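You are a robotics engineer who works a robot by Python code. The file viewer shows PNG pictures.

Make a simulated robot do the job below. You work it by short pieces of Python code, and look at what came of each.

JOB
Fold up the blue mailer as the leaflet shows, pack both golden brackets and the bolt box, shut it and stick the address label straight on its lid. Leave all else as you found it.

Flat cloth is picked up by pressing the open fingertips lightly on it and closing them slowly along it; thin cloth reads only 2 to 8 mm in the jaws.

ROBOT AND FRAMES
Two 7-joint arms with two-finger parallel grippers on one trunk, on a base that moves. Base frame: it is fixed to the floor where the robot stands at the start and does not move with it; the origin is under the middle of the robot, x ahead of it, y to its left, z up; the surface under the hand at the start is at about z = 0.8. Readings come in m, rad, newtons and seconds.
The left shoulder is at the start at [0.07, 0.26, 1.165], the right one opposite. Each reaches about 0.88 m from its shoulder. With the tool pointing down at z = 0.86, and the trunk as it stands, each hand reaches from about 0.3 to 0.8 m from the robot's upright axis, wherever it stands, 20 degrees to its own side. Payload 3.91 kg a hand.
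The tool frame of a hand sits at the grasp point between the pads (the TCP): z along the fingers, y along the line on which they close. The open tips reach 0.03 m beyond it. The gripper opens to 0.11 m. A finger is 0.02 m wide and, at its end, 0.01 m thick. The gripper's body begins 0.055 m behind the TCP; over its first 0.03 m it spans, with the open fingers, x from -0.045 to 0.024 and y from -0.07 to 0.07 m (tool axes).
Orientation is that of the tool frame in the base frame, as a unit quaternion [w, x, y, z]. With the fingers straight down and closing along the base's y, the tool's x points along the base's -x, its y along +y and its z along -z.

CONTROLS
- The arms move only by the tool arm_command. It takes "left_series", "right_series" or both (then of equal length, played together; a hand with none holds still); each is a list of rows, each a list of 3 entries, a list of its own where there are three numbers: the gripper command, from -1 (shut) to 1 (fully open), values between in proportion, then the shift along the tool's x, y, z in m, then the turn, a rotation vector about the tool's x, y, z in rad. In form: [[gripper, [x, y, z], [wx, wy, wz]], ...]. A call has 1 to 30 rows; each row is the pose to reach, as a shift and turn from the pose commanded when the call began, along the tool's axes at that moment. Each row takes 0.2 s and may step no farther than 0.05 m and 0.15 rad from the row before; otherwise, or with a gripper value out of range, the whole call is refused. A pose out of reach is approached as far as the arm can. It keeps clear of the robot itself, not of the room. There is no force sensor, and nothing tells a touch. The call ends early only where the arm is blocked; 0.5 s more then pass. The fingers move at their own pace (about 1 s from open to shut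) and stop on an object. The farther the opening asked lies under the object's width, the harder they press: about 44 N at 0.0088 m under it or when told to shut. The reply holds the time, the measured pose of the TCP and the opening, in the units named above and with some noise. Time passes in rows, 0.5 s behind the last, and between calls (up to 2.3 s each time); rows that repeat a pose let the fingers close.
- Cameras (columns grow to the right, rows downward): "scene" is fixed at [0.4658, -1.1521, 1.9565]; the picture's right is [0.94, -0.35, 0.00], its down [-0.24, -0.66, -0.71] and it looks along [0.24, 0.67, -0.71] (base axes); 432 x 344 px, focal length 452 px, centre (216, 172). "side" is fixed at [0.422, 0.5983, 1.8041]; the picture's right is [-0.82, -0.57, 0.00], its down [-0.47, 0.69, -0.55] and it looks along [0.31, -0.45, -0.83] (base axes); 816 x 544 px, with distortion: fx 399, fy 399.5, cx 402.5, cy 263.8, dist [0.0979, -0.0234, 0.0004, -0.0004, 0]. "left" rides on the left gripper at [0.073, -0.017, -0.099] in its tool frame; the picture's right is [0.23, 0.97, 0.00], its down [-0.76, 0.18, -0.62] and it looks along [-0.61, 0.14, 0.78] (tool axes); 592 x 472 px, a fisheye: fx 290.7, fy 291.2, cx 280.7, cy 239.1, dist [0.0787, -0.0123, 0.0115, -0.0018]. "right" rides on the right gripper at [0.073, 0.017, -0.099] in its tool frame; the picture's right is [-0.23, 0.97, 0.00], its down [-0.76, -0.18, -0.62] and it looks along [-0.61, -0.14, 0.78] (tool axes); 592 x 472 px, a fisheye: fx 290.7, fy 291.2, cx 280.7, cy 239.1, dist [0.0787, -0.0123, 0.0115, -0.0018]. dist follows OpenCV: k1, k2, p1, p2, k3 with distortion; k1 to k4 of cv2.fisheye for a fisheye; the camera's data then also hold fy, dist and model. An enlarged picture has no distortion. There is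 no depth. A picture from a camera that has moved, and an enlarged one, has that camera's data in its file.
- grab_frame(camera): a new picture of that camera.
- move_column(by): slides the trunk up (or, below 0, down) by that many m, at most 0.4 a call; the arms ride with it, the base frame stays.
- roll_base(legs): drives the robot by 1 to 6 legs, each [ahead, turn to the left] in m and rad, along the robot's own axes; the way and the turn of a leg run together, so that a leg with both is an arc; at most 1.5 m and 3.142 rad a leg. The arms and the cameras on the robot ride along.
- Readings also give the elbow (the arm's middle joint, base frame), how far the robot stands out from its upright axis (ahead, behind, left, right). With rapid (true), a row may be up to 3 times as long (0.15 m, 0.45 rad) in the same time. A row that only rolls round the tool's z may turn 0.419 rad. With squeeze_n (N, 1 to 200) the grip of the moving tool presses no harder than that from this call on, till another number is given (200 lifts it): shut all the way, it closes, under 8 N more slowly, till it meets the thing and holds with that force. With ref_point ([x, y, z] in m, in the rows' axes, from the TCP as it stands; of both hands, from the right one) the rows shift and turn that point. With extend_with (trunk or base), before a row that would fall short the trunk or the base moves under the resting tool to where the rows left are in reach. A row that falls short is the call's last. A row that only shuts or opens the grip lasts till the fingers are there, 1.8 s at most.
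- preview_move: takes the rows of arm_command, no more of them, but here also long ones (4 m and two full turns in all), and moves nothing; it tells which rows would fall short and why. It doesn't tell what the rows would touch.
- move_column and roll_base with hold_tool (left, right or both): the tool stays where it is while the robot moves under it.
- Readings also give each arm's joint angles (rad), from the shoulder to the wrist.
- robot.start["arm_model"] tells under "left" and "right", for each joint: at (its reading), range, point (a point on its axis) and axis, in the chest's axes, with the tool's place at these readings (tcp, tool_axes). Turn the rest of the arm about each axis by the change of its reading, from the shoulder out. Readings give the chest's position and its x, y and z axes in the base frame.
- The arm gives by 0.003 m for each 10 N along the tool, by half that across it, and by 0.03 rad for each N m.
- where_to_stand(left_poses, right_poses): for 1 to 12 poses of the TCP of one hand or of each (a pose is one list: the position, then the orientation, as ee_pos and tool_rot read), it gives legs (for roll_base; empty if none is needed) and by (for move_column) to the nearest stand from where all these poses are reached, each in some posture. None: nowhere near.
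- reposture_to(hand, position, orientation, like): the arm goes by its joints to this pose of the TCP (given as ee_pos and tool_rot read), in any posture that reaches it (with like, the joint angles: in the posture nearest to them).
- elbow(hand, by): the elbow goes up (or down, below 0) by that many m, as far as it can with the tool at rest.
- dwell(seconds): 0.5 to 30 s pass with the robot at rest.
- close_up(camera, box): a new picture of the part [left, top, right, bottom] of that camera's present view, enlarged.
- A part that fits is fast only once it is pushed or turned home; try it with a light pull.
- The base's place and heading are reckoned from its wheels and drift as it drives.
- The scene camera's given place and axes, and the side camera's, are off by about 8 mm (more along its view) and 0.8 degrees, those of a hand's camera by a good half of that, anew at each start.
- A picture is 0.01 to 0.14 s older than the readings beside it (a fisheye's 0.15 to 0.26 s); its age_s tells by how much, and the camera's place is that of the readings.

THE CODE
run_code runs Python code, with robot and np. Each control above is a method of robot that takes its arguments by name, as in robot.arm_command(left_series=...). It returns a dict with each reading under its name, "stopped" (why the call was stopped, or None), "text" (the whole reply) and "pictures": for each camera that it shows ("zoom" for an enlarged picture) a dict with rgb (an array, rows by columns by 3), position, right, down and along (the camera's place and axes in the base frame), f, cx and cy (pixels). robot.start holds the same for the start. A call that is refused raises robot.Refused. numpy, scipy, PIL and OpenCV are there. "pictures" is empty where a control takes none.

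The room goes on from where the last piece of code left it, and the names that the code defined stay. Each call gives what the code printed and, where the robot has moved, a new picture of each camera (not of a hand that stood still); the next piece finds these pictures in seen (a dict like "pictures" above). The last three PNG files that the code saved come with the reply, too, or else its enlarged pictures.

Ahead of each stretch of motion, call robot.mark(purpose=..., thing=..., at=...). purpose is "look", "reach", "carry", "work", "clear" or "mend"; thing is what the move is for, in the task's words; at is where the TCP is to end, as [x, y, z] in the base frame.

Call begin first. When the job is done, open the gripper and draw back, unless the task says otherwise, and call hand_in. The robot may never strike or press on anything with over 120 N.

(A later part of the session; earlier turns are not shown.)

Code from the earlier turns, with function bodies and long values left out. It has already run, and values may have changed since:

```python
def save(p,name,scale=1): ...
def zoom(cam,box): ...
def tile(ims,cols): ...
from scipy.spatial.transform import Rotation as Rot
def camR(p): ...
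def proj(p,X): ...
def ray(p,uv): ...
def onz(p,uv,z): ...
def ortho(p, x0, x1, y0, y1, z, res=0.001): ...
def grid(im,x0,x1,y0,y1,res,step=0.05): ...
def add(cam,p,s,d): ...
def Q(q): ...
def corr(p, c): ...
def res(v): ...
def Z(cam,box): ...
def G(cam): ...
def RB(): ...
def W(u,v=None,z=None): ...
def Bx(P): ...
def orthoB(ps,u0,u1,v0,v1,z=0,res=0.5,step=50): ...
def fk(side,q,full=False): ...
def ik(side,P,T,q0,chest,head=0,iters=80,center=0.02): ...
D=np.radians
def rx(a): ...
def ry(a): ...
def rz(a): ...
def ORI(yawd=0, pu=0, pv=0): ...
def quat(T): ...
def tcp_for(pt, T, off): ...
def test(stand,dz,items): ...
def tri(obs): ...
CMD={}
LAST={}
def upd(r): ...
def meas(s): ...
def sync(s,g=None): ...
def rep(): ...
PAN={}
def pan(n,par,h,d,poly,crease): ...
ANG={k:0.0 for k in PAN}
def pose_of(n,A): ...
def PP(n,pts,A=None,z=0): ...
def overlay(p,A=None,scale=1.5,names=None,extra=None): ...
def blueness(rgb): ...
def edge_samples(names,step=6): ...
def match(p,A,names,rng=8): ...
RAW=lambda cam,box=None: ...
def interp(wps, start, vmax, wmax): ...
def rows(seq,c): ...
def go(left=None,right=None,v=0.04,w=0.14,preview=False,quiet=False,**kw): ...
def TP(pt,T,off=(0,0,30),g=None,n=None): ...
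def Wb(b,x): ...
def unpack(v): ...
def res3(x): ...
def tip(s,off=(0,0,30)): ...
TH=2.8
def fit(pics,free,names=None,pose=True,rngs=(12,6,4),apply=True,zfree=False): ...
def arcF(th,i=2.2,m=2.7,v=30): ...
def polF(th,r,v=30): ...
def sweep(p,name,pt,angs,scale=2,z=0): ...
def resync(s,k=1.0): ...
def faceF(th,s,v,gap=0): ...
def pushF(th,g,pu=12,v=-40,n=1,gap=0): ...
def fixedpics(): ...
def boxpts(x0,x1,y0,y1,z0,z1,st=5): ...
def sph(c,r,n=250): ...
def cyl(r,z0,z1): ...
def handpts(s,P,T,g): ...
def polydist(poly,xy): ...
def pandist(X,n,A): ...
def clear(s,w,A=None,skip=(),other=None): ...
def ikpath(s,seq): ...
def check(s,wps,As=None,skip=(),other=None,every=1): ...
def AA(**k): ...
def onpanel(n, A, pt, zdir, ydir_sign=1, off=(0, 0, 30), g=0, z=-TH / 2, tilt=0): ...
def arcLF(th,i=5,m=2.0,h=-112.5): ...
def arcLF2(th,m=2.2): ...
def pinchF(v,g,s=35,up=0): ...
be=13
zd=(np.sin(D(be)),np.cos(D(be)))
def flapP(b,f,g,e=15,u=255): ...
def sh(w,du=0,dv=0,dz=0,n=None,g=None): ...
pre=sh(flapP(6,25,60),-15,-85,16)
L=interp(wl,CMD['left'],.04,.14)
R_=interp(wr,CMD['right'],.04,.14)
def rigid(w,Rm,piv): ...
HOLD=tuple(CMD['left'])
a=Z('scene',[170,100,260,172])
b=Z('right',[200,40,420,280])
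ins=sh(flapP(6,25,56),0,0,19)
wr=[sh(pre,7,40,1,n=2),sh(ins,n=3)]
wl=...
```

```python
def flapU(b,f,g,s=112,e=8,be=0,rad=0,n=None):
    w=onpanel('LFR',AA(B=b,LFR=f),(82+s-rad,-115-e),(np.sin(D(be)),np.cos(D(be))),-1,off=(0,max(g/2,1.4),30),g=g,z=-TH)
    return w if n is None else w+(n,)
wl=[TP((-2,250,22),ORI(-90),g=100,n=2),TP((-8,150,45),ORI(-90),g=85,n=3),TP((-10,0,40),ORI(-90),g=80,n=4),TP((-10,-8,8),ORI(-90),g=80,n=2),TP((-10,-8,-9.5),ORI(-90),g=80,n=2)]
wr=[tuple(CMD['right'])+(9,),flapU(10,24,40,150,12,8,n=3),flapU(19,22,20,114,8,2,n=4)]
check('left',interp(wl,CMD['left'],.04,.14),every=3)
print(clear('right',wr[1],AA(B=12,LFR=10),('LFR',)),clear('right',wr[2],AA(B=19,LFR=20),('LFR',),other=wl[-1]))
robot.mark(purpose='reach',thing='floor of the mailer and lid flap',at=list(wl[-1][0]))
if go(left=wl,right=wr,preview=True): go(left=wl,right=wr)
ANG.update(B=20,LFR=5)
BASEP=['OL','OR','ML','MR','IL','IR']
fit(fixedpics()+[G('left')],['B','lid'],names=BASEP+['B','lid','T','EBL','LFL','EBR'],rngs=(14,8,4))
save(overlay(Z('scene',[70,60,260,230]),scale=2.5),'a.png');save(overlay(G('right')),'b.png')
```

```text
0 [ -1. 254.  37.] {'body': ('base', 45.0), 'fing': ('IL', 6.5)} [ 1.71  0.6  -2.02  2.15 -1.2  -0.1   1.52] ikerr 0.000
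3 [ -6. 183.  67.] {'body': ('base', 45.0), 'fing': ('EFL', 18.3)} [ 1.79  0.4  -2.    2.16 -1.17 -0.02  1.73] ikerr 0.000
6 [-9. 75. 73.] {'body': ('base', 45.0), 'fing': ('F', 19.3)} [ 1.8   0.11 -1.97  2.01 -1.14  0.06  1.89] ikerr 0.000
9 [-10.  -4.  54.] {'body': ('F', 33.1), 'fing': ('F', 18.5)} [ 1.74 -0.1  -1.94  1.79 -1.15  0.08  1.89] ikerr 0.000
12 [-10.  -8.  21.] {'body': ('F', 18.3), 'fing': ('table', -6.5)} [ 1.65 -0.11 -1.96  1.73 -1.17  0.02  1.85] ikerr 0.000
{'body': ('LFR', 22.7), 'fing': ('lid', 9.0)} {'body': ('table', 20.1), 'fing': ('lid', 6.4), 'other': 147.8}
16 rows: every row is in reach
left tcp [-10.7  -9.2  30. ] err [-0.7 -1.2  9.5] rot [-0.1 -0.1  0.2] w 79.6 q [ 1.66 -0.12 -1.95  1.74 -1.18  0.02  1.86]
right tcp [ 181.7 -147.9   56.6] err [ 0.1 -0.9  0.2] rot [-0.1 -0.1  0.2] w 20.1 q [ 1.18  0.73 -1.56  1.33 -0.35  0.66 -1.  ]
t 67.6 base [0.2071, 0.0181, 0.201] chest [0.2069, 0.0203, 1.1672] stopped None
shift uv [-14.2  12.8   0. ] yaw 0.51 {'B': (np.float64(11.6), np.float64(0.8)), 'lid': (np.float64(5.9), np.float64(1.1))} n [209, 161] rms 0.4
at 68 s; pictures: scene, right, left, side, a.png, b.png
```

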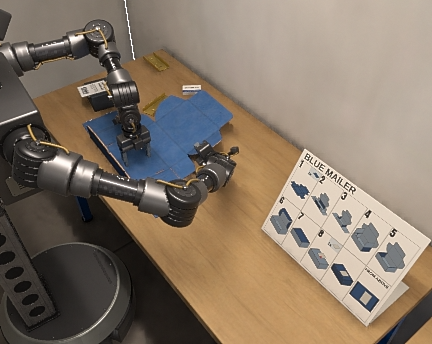

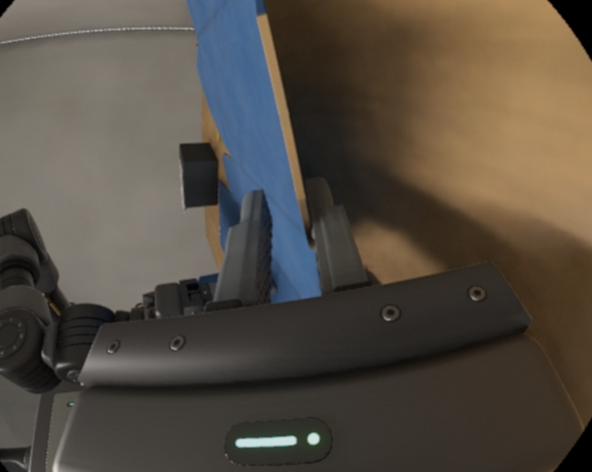

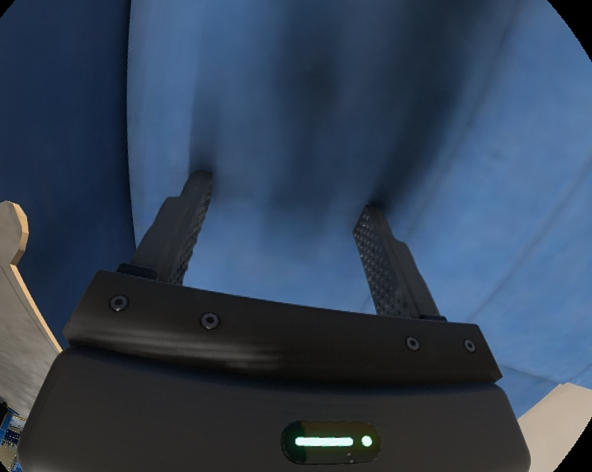

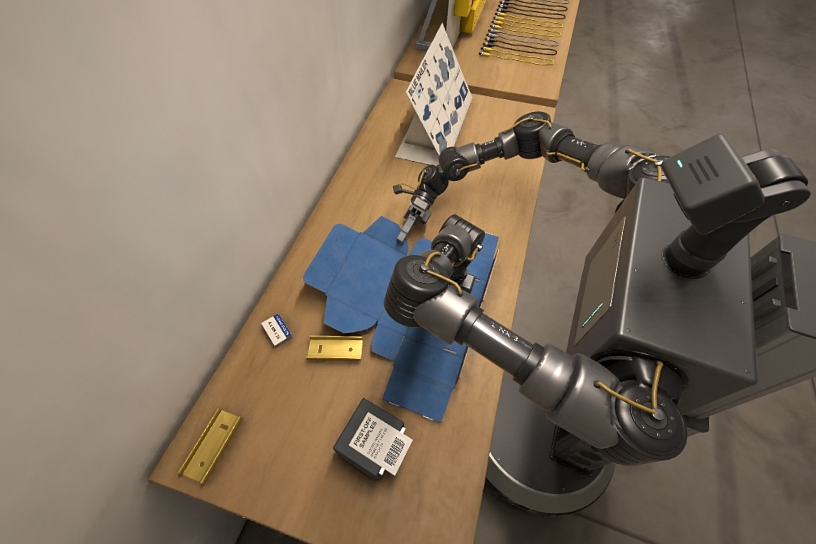

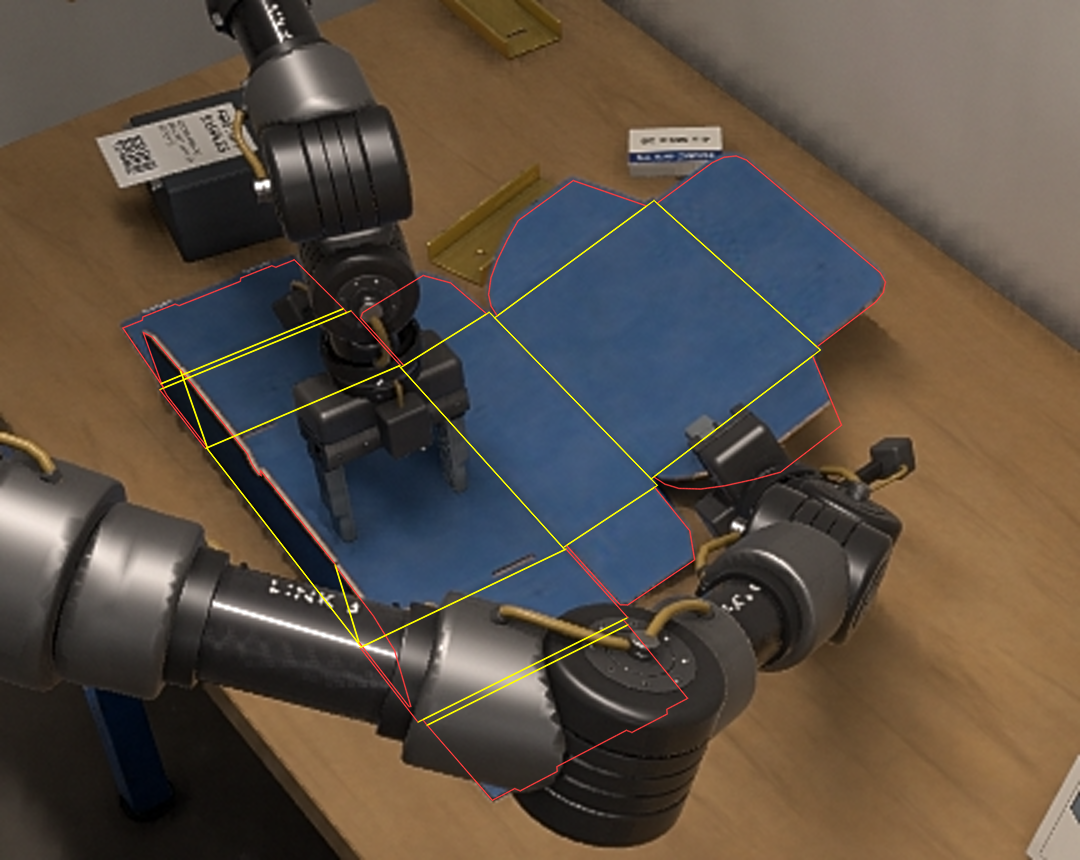

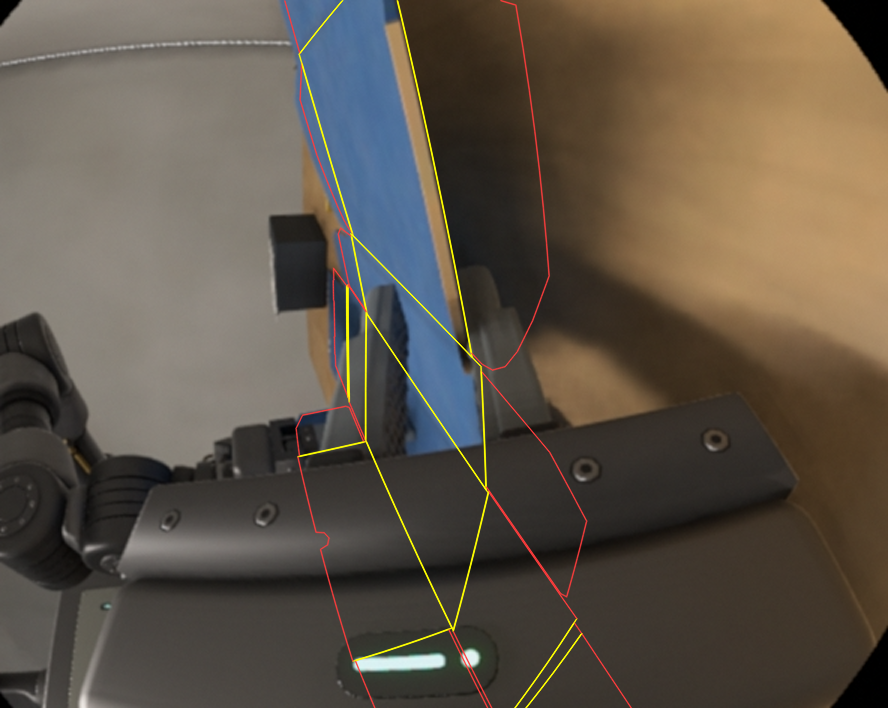

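```python
def flapC(b,f,s=112,e=8,be=0,rad=0,n=1,g=0):
    return onpanel('LFR',AA(B=b,lid=0,LFR=f),(82+s-rad,-115-e),(np.sin(D(be)),np.cos(D(be))),-1,g=g)+(n,)
ANG.update(lid=0)
path=[(28,17),(35,12),(42,7),(49,3),(56,0),(63,0),(70,0),(77,0),(83,0),(88,0)]
wr=[flapU(21,21,16,114,12,1,n=2),flapU(23,20,8,n=1),flapC(23,20,g=3),flapC(23,20)]+[flapC(b,f) for b,f in path]
check('right',wr[3:],[AA(B=b,LFR=f) for b,f in [(23,20)]+path],skip=('LFR',),other=CMD['left'],every=2)
print(clear('left',CMD['left'],AA(B=90,LFR=0),('base',)))
robot.mark(purpose='work',thing='back wall of the mailer',at=list(wr[-1][0]))
if go(right=wr,preview=True): go(right=wr,squeeze_n=200)
ANG.update(B=86,LFR=0)
fit([Z('side',[270,150,560,440]),Z('scene',[70,40,260,230])],['B','lid'],names=BASEP+['B','lid','T','EBL','LFL','EBR'],rngs=(10,6,4))
save(overlay(Z('scene',[70,40,260,230]),scale=2.5),'a.png');save(overlay(Z('side',[270,150,560,440])),'b.png')
```

```text
0 [ 180. -151.   54.] {'body': ('table', 16.0), 'fing': ('lid', 6.6), 'other': 135.2} [ 1.12  0.72 -1.49  1.36 -0.4   0.66 -1.1 ] ikerr 0.000
2 [ 169. -152.   69.] {'body': ('EBR', 18.1), 'fing': ('lid', 6.6), 'other': 124.1} [ 1.02  0.74 -1.36  1.36 -0.38  0.76 -1.32] ikerr 0.000
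4 [ 154. -153.   84.] {'body': ('EBR', 16.4), 'fing': ('lid', 6.6), 'other': 111.3} [ 0.99  0.73 -1.35  1.34 -0.33  0.93 -1.55] ikerr 0.000
6 [ 133. -153.   98.] {'body': ('EBR', 16.2), 'fing': ('lid', 6.6), 'other': 97.3} [ 0.99  0.78 -1.38  1.42 -0.26  0.94 -1.75] ikerr 0.000
8 [ 107. -153.  108.] {'body': ('EBR', 16.2), 'fing': ('lid', 6.6), 'other': 84.9} [ 1.    0.84 -1.43  1.55 -0.17  0.88 -1.94] ikerr 0.000
10 [  86. -153.  111.] {'body': ('EBR', 16.2), 'fing': ('lid', 6.6), 'other': 78.5} [ 1.01  0.89 -1.49  1.64 -0.1   0.84 -2.11] ikerr 0.000
{'body': ('B', 19.4), 'fing': ('table', -6.5)}
15 rows: every row is in reach
left tcp [  3.4 -21.9  30. ] err [-0.6 -1.1  9.5] rot [-0.1 -0.1  0.2] w 79.6 q [ 1.66 -0.12 -1.95  1.74 -1.18  0.02  1.86]
right tcp [  89.3 -154.3  113.3] err [ 3.3 -1.3  2.8] rot [-0.  -0.6 -0. ] w 2.0 q [ 1.12  0.89 -1.69  1.64  0.09  0.85 -2.02]
t 71.6 base [0.2071, 0.0181, 0.201] chest [0.2066, 0.0202, 1.1672] stopped None
shift uv [-0.3 -0.3  0. ] yaw 0.01 {'B': (np.float64(86.7), np.float64(0.4)), 'lid': (np.float64(1.6), np.float64(0.6))} n [163, 112] rms 0.61
at 72 s; pictures: scene, right, side, a.png, b.png
```

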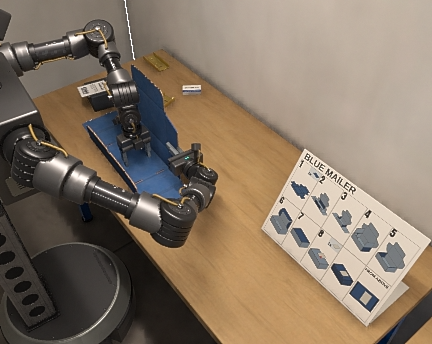

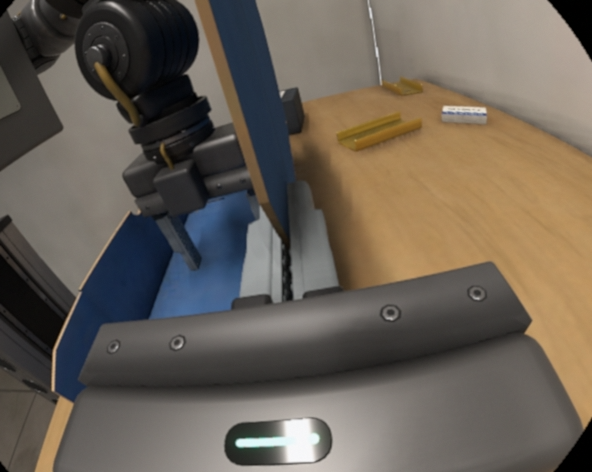

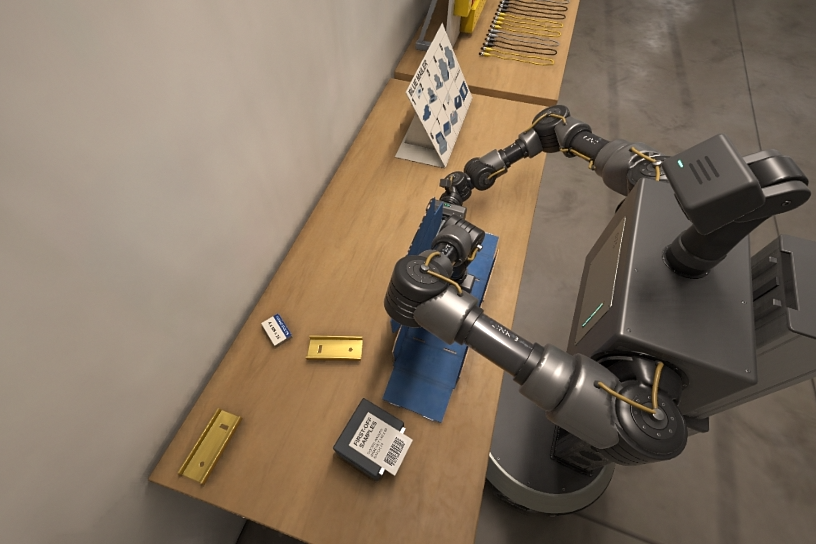

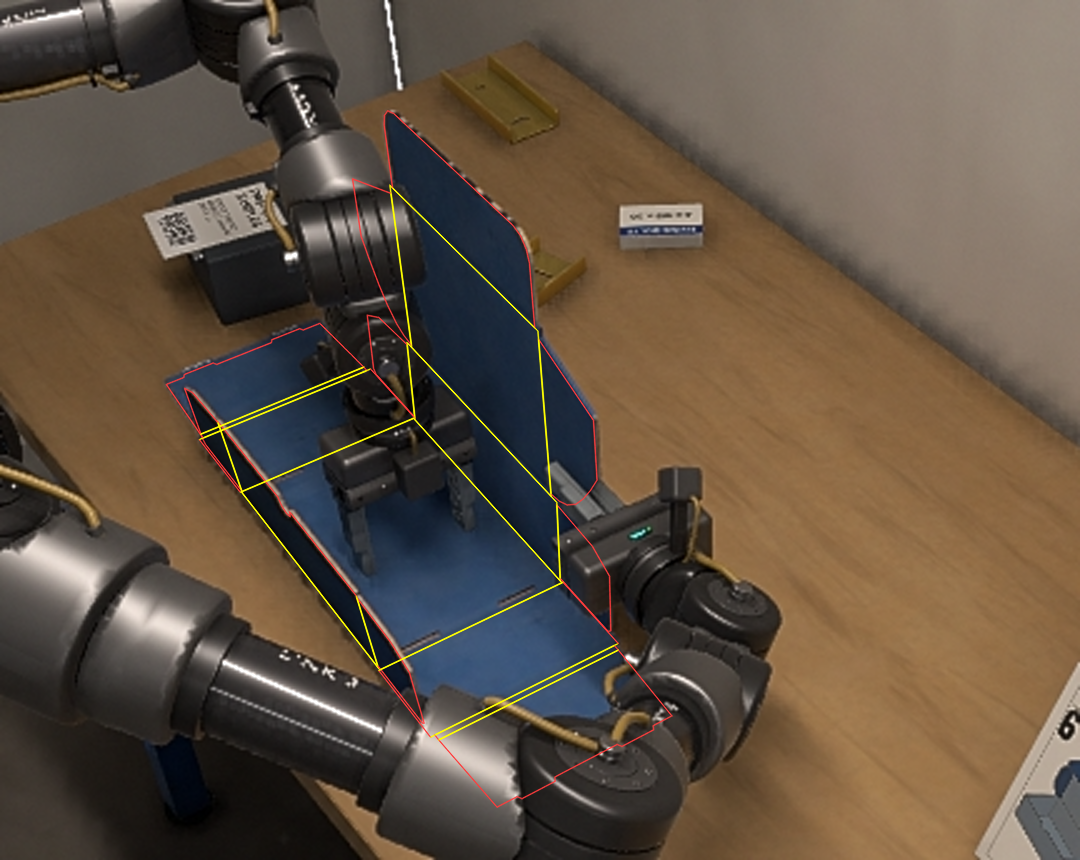

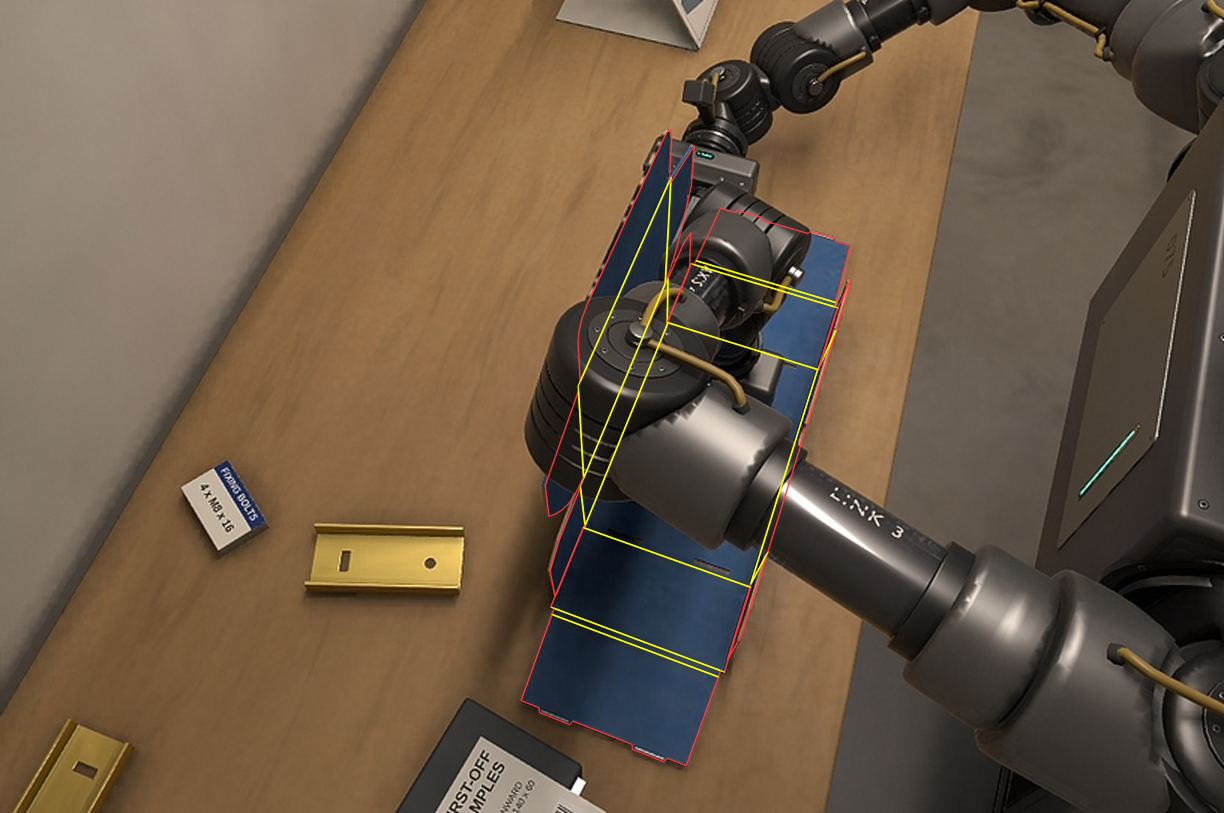

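```python
def armpts(s,q):
    p,t,pts,axs=fk(s,q,True);ch=np.array(LAST['chest position']);ax=np.array(LAST['chest axes'])[0];Rc=Rot.from_euler('z',np.arctan2(ax[1],ax[0])).as_matrix()
    P=Bx(pts@Rc.T+ch);L=[]
    for a,b,r in((2,3,52),(3,4,50),(4,5,55)):
        for k in np.linspace(0,1,9): L.append((P[a]*(1-k)+P[b]*k,r))
    L.append((P[3],68));return L
def armclear(s,q,A):
    X=np.vstack([sph(c,r,120) for c,r in armpts(s,q)]);ds={n:pandist(X,n,A) for n in PAN};ds['table']=X[:,2].min()+3
    k=min(ds,key=ds.get);return k,round(float(ds[k]),1)
def check(s,wps,As=None,skip=(),other=None,every=1):
    I=ikpath(s,wps)
    for i,w in enumerate(wps):
        if i%every==0 or i==len(wps)-1:
            A=As[i] if As else ANG
            print(i,Bx(w[0]).round(0),clear(s,(w[0],w[1],w[2] if w[2] is not None else CMD[s][2]),A,skip,other),armclear(s,I[i][0],A),I[i][0].round(2),'ik %.3f'%I[i][1])
print(armclear('left',LAST['left_joint angles'],ANG),Bx(LAST['left_elbow']))
HS=TP((0,257,-10),ORI(-90),g=108,n=2)
wl=[tuple(CMD['left'])+(2,),TP((0,-12,15),ORI(-90),g=80,n=2),TP((-4,120,25),ORI(-90),g=85,n=4),TP((-2,245,22),ORI(-90),g=100,n=4),TP((0,257,5),ORI(-90),g=108,n=1),HS]
wr=[flapC(90,0,rad=4,n=2)]
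ANG.update(B=90,lid=0)
check('left',interp(wl,CMD['left'],.04,.14),every=3,skip=('base','IL'))
robot.mark(purpose='reach',thing='left side panel, to hold the blank down',at=list(HS[0]))
if go(left=wl,right=wr,preview=True): go(left=wl,right=wr)
def pics2(): return [Z('side',[270,150,560,440]),Z('scene',[60,40,260,230])]
pp=pics2();fit(pp,['B','lid'],names=BASEP+['B','lid','T','EBL','LFL','EBR'],rngs=(10,6,4))
save(overlay(pp[1],scale=2.5),'a.png');save(overlay(pp[0]),'b.png')
```

```text
('T', 29.4) [ 33.9766 191.2873 382.9996]
0 [  4. -21.  20.] {'body': ('B', 19.0), 'fing': ('table', -6.5)} ('T', 15.3) [ 1.64 -0.11 -1.96  1.72 -1.17  0.01  1.84] ik 0.000
3 [  0. -12.  45.] {'body': ('lid', 23.6), 'fing': ('table', 18.0)} ('T', 26.1) [ 1.71 -0.09 -1.95  1.8  -1.16  0.05  1.9 ] ik 0.000
6 [-3. 87. 52.] {'body': ('lid', 26.6), 'fing': ('F', 23.5)} ('T', 27.3) [ 1.74  0.16 -1.99  2.06 -1.15 -0.03  1.89] ik 0.000
9 [ -3. 183.  54.] {'body': ('LFL', 26.6), 'fing': ('EFL', 19.2)} ('LFL', 35.4) [ 1.74  0.42 -2.02  2.2  -1.17 -0.08  1.75] ik 0.000
12 [  0. 257.  35.] {'body': ('disp', 42.9), 'fing': ('table', 8.0)} ('base', 45.0) [ 1.69  0.65 -2.02  2.21 -1.21 -0.14  1.54] ik 0.000
14 [  0. 257.  20.] {'body': ('disp', 28.2), 'fing': ('table', -7.0)} ('base', 45.0) [ 1.64  0.65 -2.01  2.18 -1.21 -0.18  1.52] ik 0.000
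15 rows: every row is in reach
left tcp [  1.1 257.1  29.3] err [1.1 0.1 9.3] rot [ 0.  0. -0.] w 107.6 q [ 1.7   0.64 -2.08  2.19 -1.15 -0.16  1.52]
right tcp [  83.5 -153.5  113.5] err [ 1.5 -0.5  6.9] rot [ 0.4 -0.9 -0. ] w 2.0 q [ 1.13  0.89 -1.73  1.65  0.13  0.84 -2.05]
t 75.0 base [0.2071, 0.0181, 0.201] chest [0.2056, 0.0199, 1.1672] stopped None
shift uv [-3.3 -0.5  0. ] yaw 1.22 {'B': (np.float64(86.9), np.float64(0.7)), 'lid': (np.float64(4.5), np.float64(0.9))} n [126, 163] rms 0.58
at 75 s; pictures: scene, right, left, side, a.png, b.png
```

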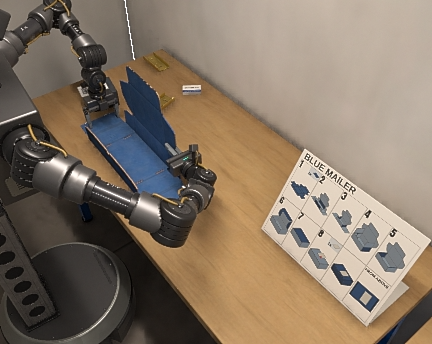

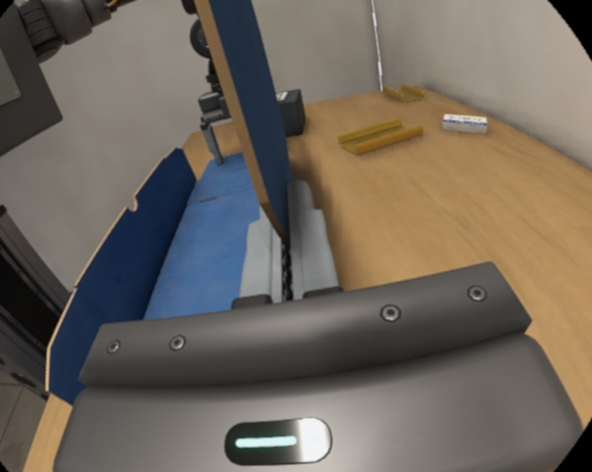

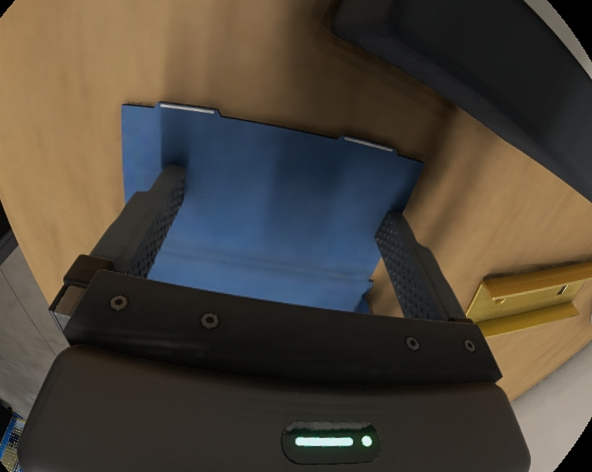

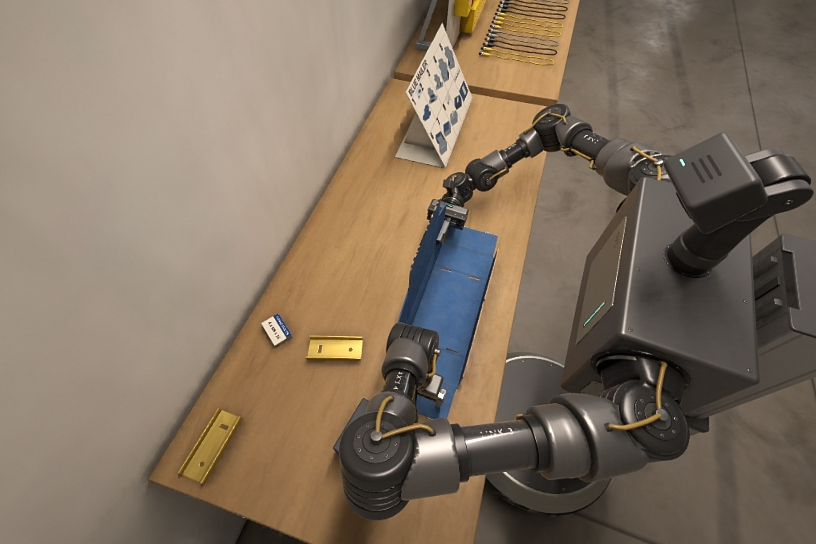

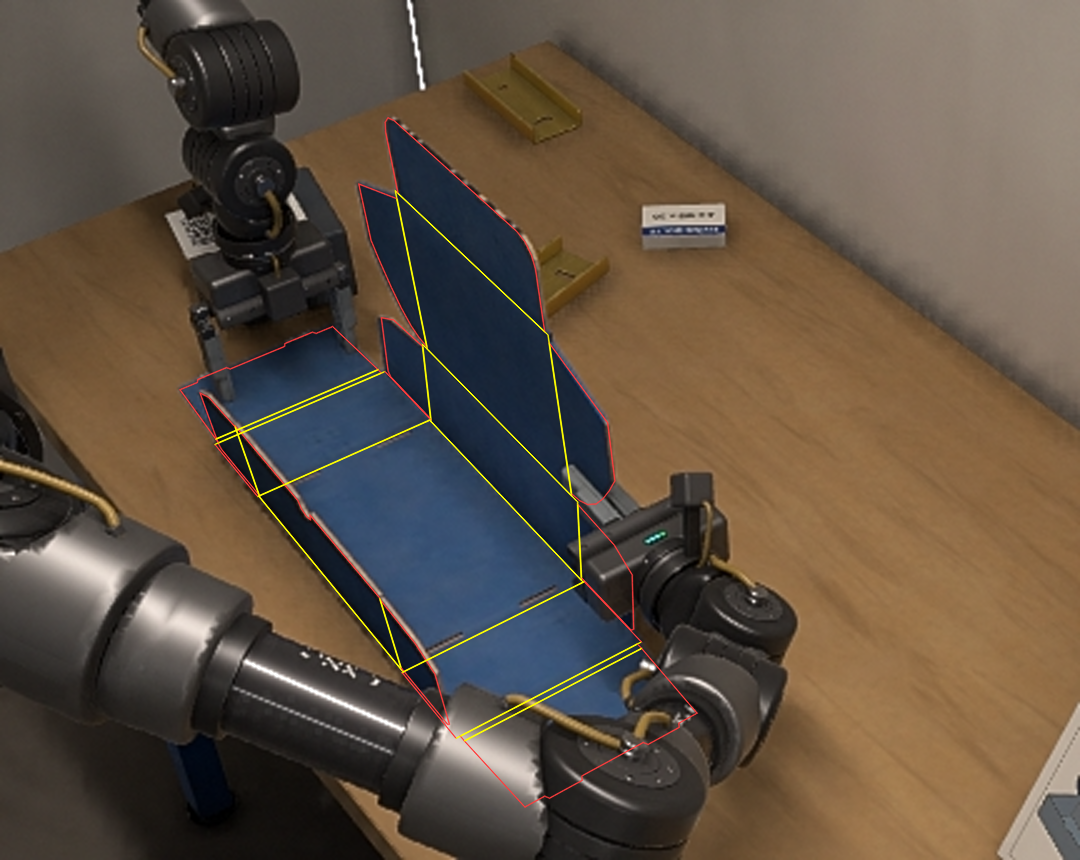

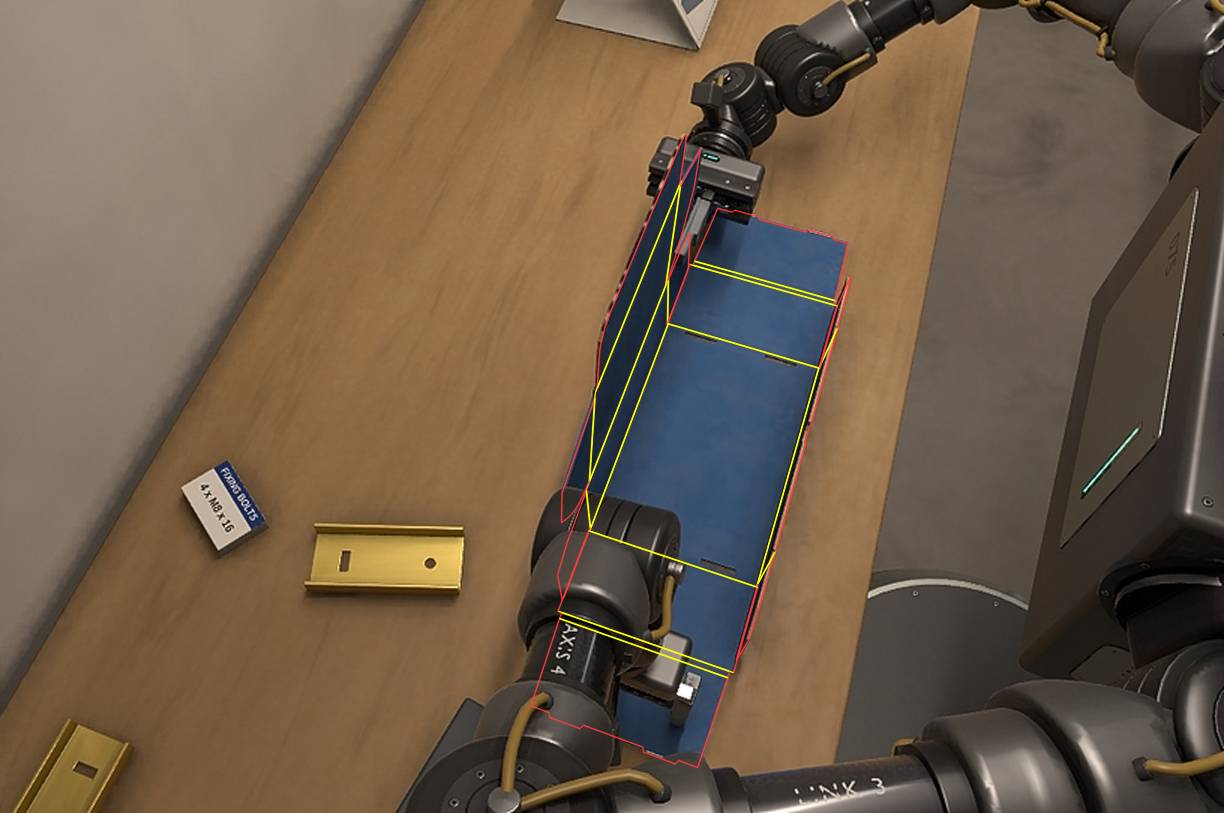

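```python
path=[(97,0,3.5),(104,0,3),(111,-1,2.5),(118,-3,2),(125,-5,1.5),(131,-7,1),(136,-8,1)]
wr=[flapC(b,f,rad=r_) for b,f,r_ in path]
As=[AA(B=b,lid=0,LFR=f) for b,f,_ in path]
check('right',wr,As,skip=('LFR',),every=2)
for A in As[::2]: print(clear('left',CMD['left'],A,('IL',)),armclear('left',LAST['left_joint angles'],A))
robot.mark(purpose='work',thing='back wall of the mailer',at=list(wr[-1][0]))
if go(right=wr,preview=True):
    go(right=wr)
    ANG.update(B=133,lid=3,LFR=-8)
    pp=[Z('side',[330,150,620,440]),Z('scene',[40,60,240,230])]
    fit(pp,['B','lid'],names=BASEP+['B','lid','T','EBL','LFL','EBR'],rngs=(10,6,4))
    save(overlay(pp[1],scale=2.5),'a.png');save(overlay(pp[0]),'b.png')
```

```text
0 [  69. -153.  106.] {'body': ('EBR', 16.1), 'fing': ('lid', 6.6)} ('base', 45.0) [ 1.1   0.91 -1.7   1.68  0.08  0.84 -2.21] ik 0.000
2 [  43. -153.  101.] {'body': ('EBR', 16.2), 'fing': ('lid', 6.6)} ('base', 45.0) [ 1.1   0.94 -1.72  1.75  0.07  0.82 -2.49] ik 0.000
4 [  21. -153.   91.] {'body': ('EBR', 16.5), 'fing': ('lid', 6.6)} ('base', 45.0) [ 1.18  0.95 -1.86  1.78  0.08  0.82 -2.76] ik 0.000
6 [   6. -153.   80.] {'body': ('EBR', 17.0), 'fing': ('lid', 6.6)} ('base', 45.0) [ 1.25  0.94 -2.    1.82  0.11  0.79 -2.98] ik 0.000
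{'body': ('LFL', 27.4), 'fing': ('table', -7.0)} ('LFL', 28.9)
{'body': ('LFL', 13.9), 'fing': ('table', -7.0)} ('LFL', 19.4)
{'body': ('LFL', 22.3), 'fing': ('table', -7.0)} ('LFL', 39.7)
{'body': ('disp', 28.2), 'fing': ('table', -7.0)} ('base', 45.0)
7 rows: every row is in reach
left tcp [  9.9 257.5  29.3] err [1.2 0.1 9.3] rot [ 0.2 -0.   0.1] w 107.6 q [ 1.7   0.64 -2.08  2.2  -1.15 -0.16  1.53]
right tcp [   2.9 -154.6   83.5] err [-3. -2.  4.] rot [ 0.5 -0.5 -0.1] w 2.0 q [ 1.24  0.96 -1.98  1.83  0.1   0.79 -2.99]
t 76.8 base [0.2071, 0.0181, 0.201] chest [0.2058, 0.0197, 1.1667] stopped None
shift uv [-0.1  1.6  0. ] yaw 0.17 {'B': (np.float64(136.0), np.float64(1.3)), 'lid': (np.float64(0.3), np.float64(1.8))} n [140, 124] rms 1.11
at 77 s; pictures: scene, right, side, a.png, b.png
```

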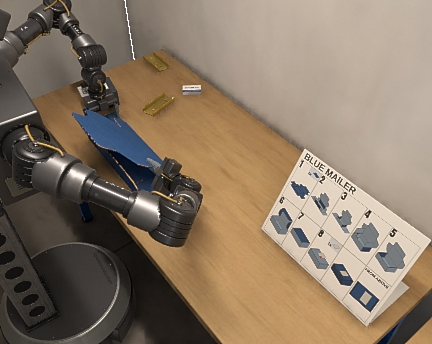

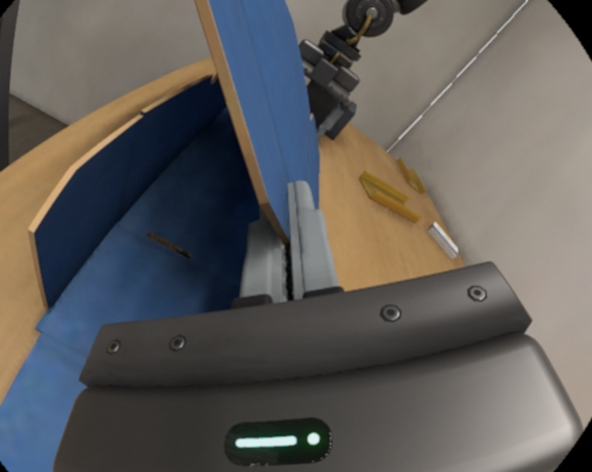

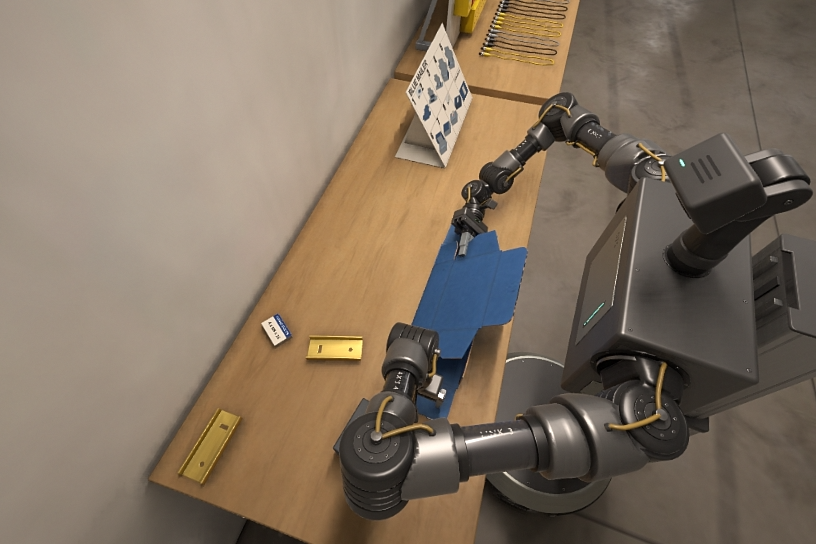

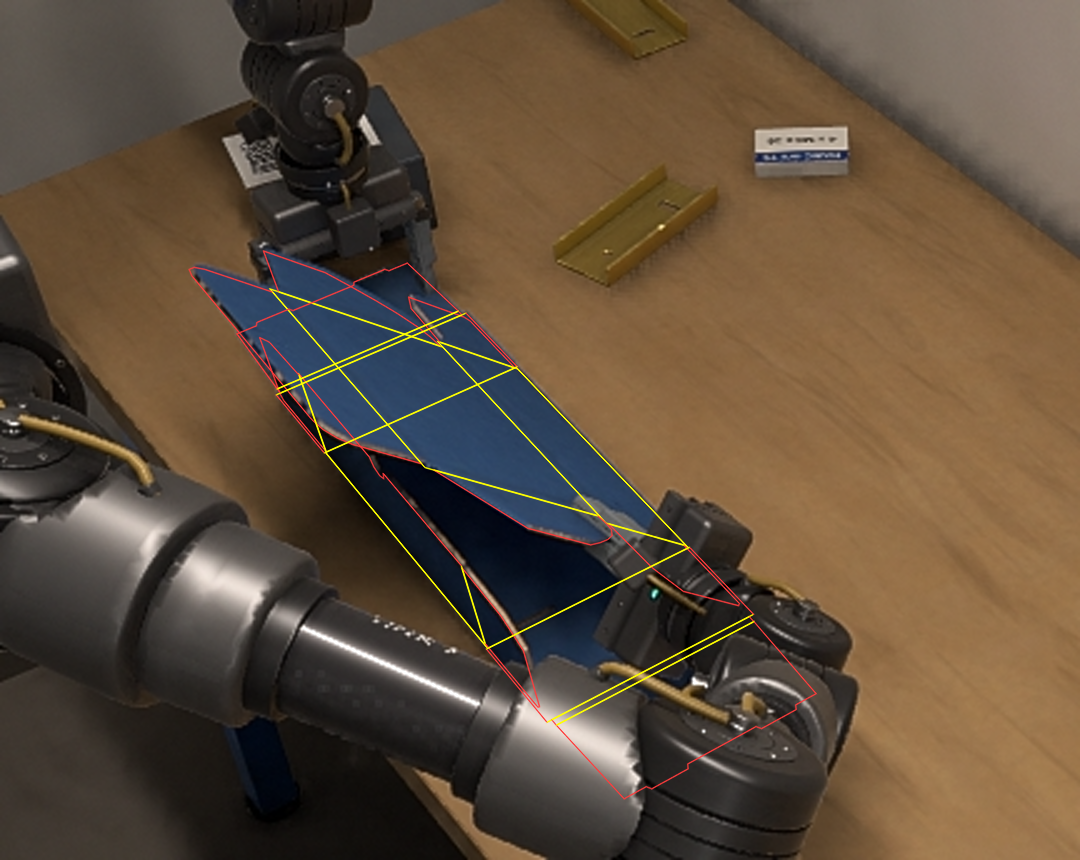

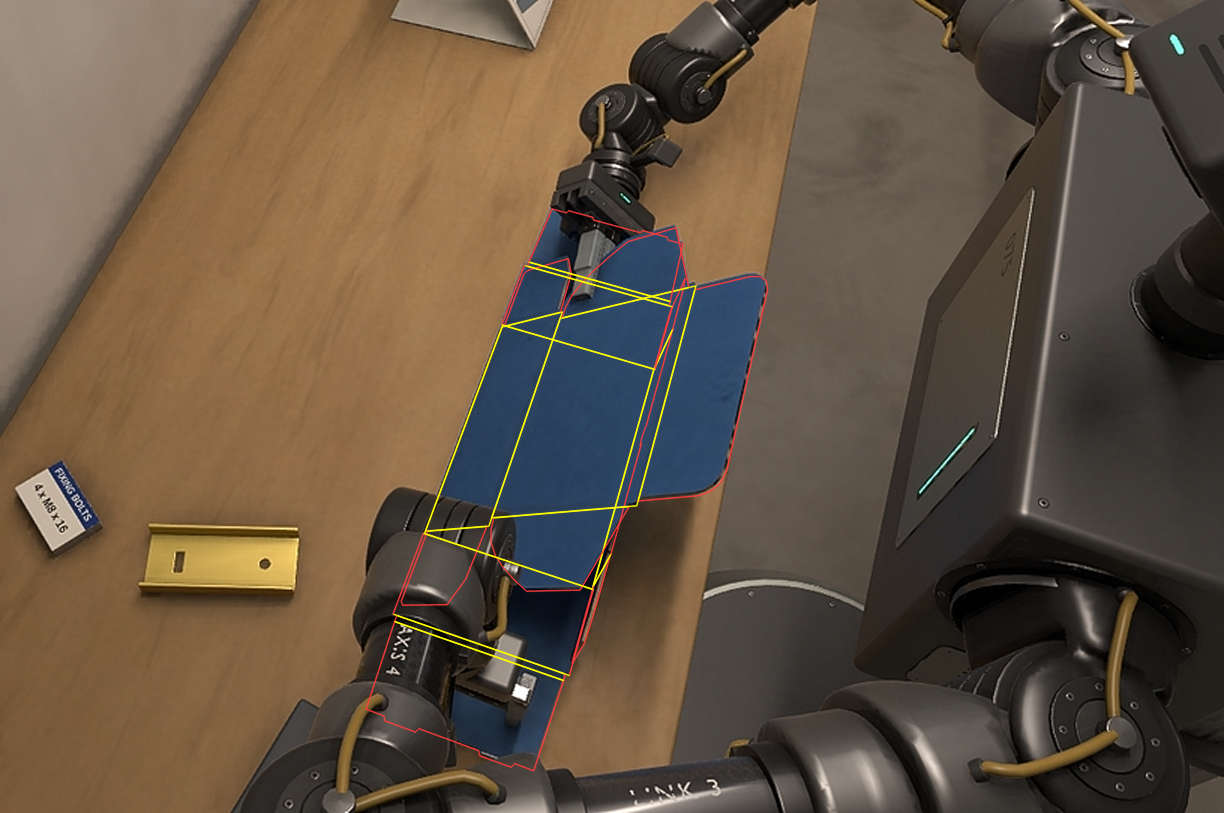

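```python
path=[(129,-7,0),(121,-5,-1),(113,-3,-2),(105,-1,-2.5),(97,0,-2.5),(90,0,-2.5),(88,0,-2.5)]
wr=[flapC(b,f,rad=r_) for b,f,r_ in path]+[flapC(88,0,rad=-2.5,e=12,g=30,n=2)]
go(right=wr)
ANG.update(B=87,lid=0,LFR=3)
pp=pics2();fit(pp,['B','lid','LFR','F'],rngs=(10,6,4))
save(overlay(pp[1],scale=2.5),'a.png');save(overlay(pp[0]),'b.png')
```

```text
left tcp [ 10.8 256.   29.3] err [1.2 0.2 9.3] rot [0.  0.  0.1] w 107.7 q [ 1.7   0.64 -2.08  2.2  -1.16 -0.16  1.53]
right tcp [  88.3 -157.8  112.2] err [ 2.3 -0.8 -0.8] rot [-0.1 -0.4  0.3] w 30.0 q [ 1.13  0.88 -1.69  1.62  0.07  0.88 -2.03]
t 80.0 base [0.2071, 0.0181, 0.201] chest [0.2076, 0.0197, 1.1681] stopped None
shift uv [-0.9 -3.1  0. ] yaw -0.13 {'B': (np.float64(87.9), np.float64(0.6)), 'lid': (np.float64(0.8), np.float64(0.8)), 'LFR': (np.float64(-0.9), np.float64(0.9)), 'F': (np.float64(88.0), np.float64(0.3))} n [199, 253] rms 0.91
at 80 s; pictures: scene, right, side, a.png, b.png
```

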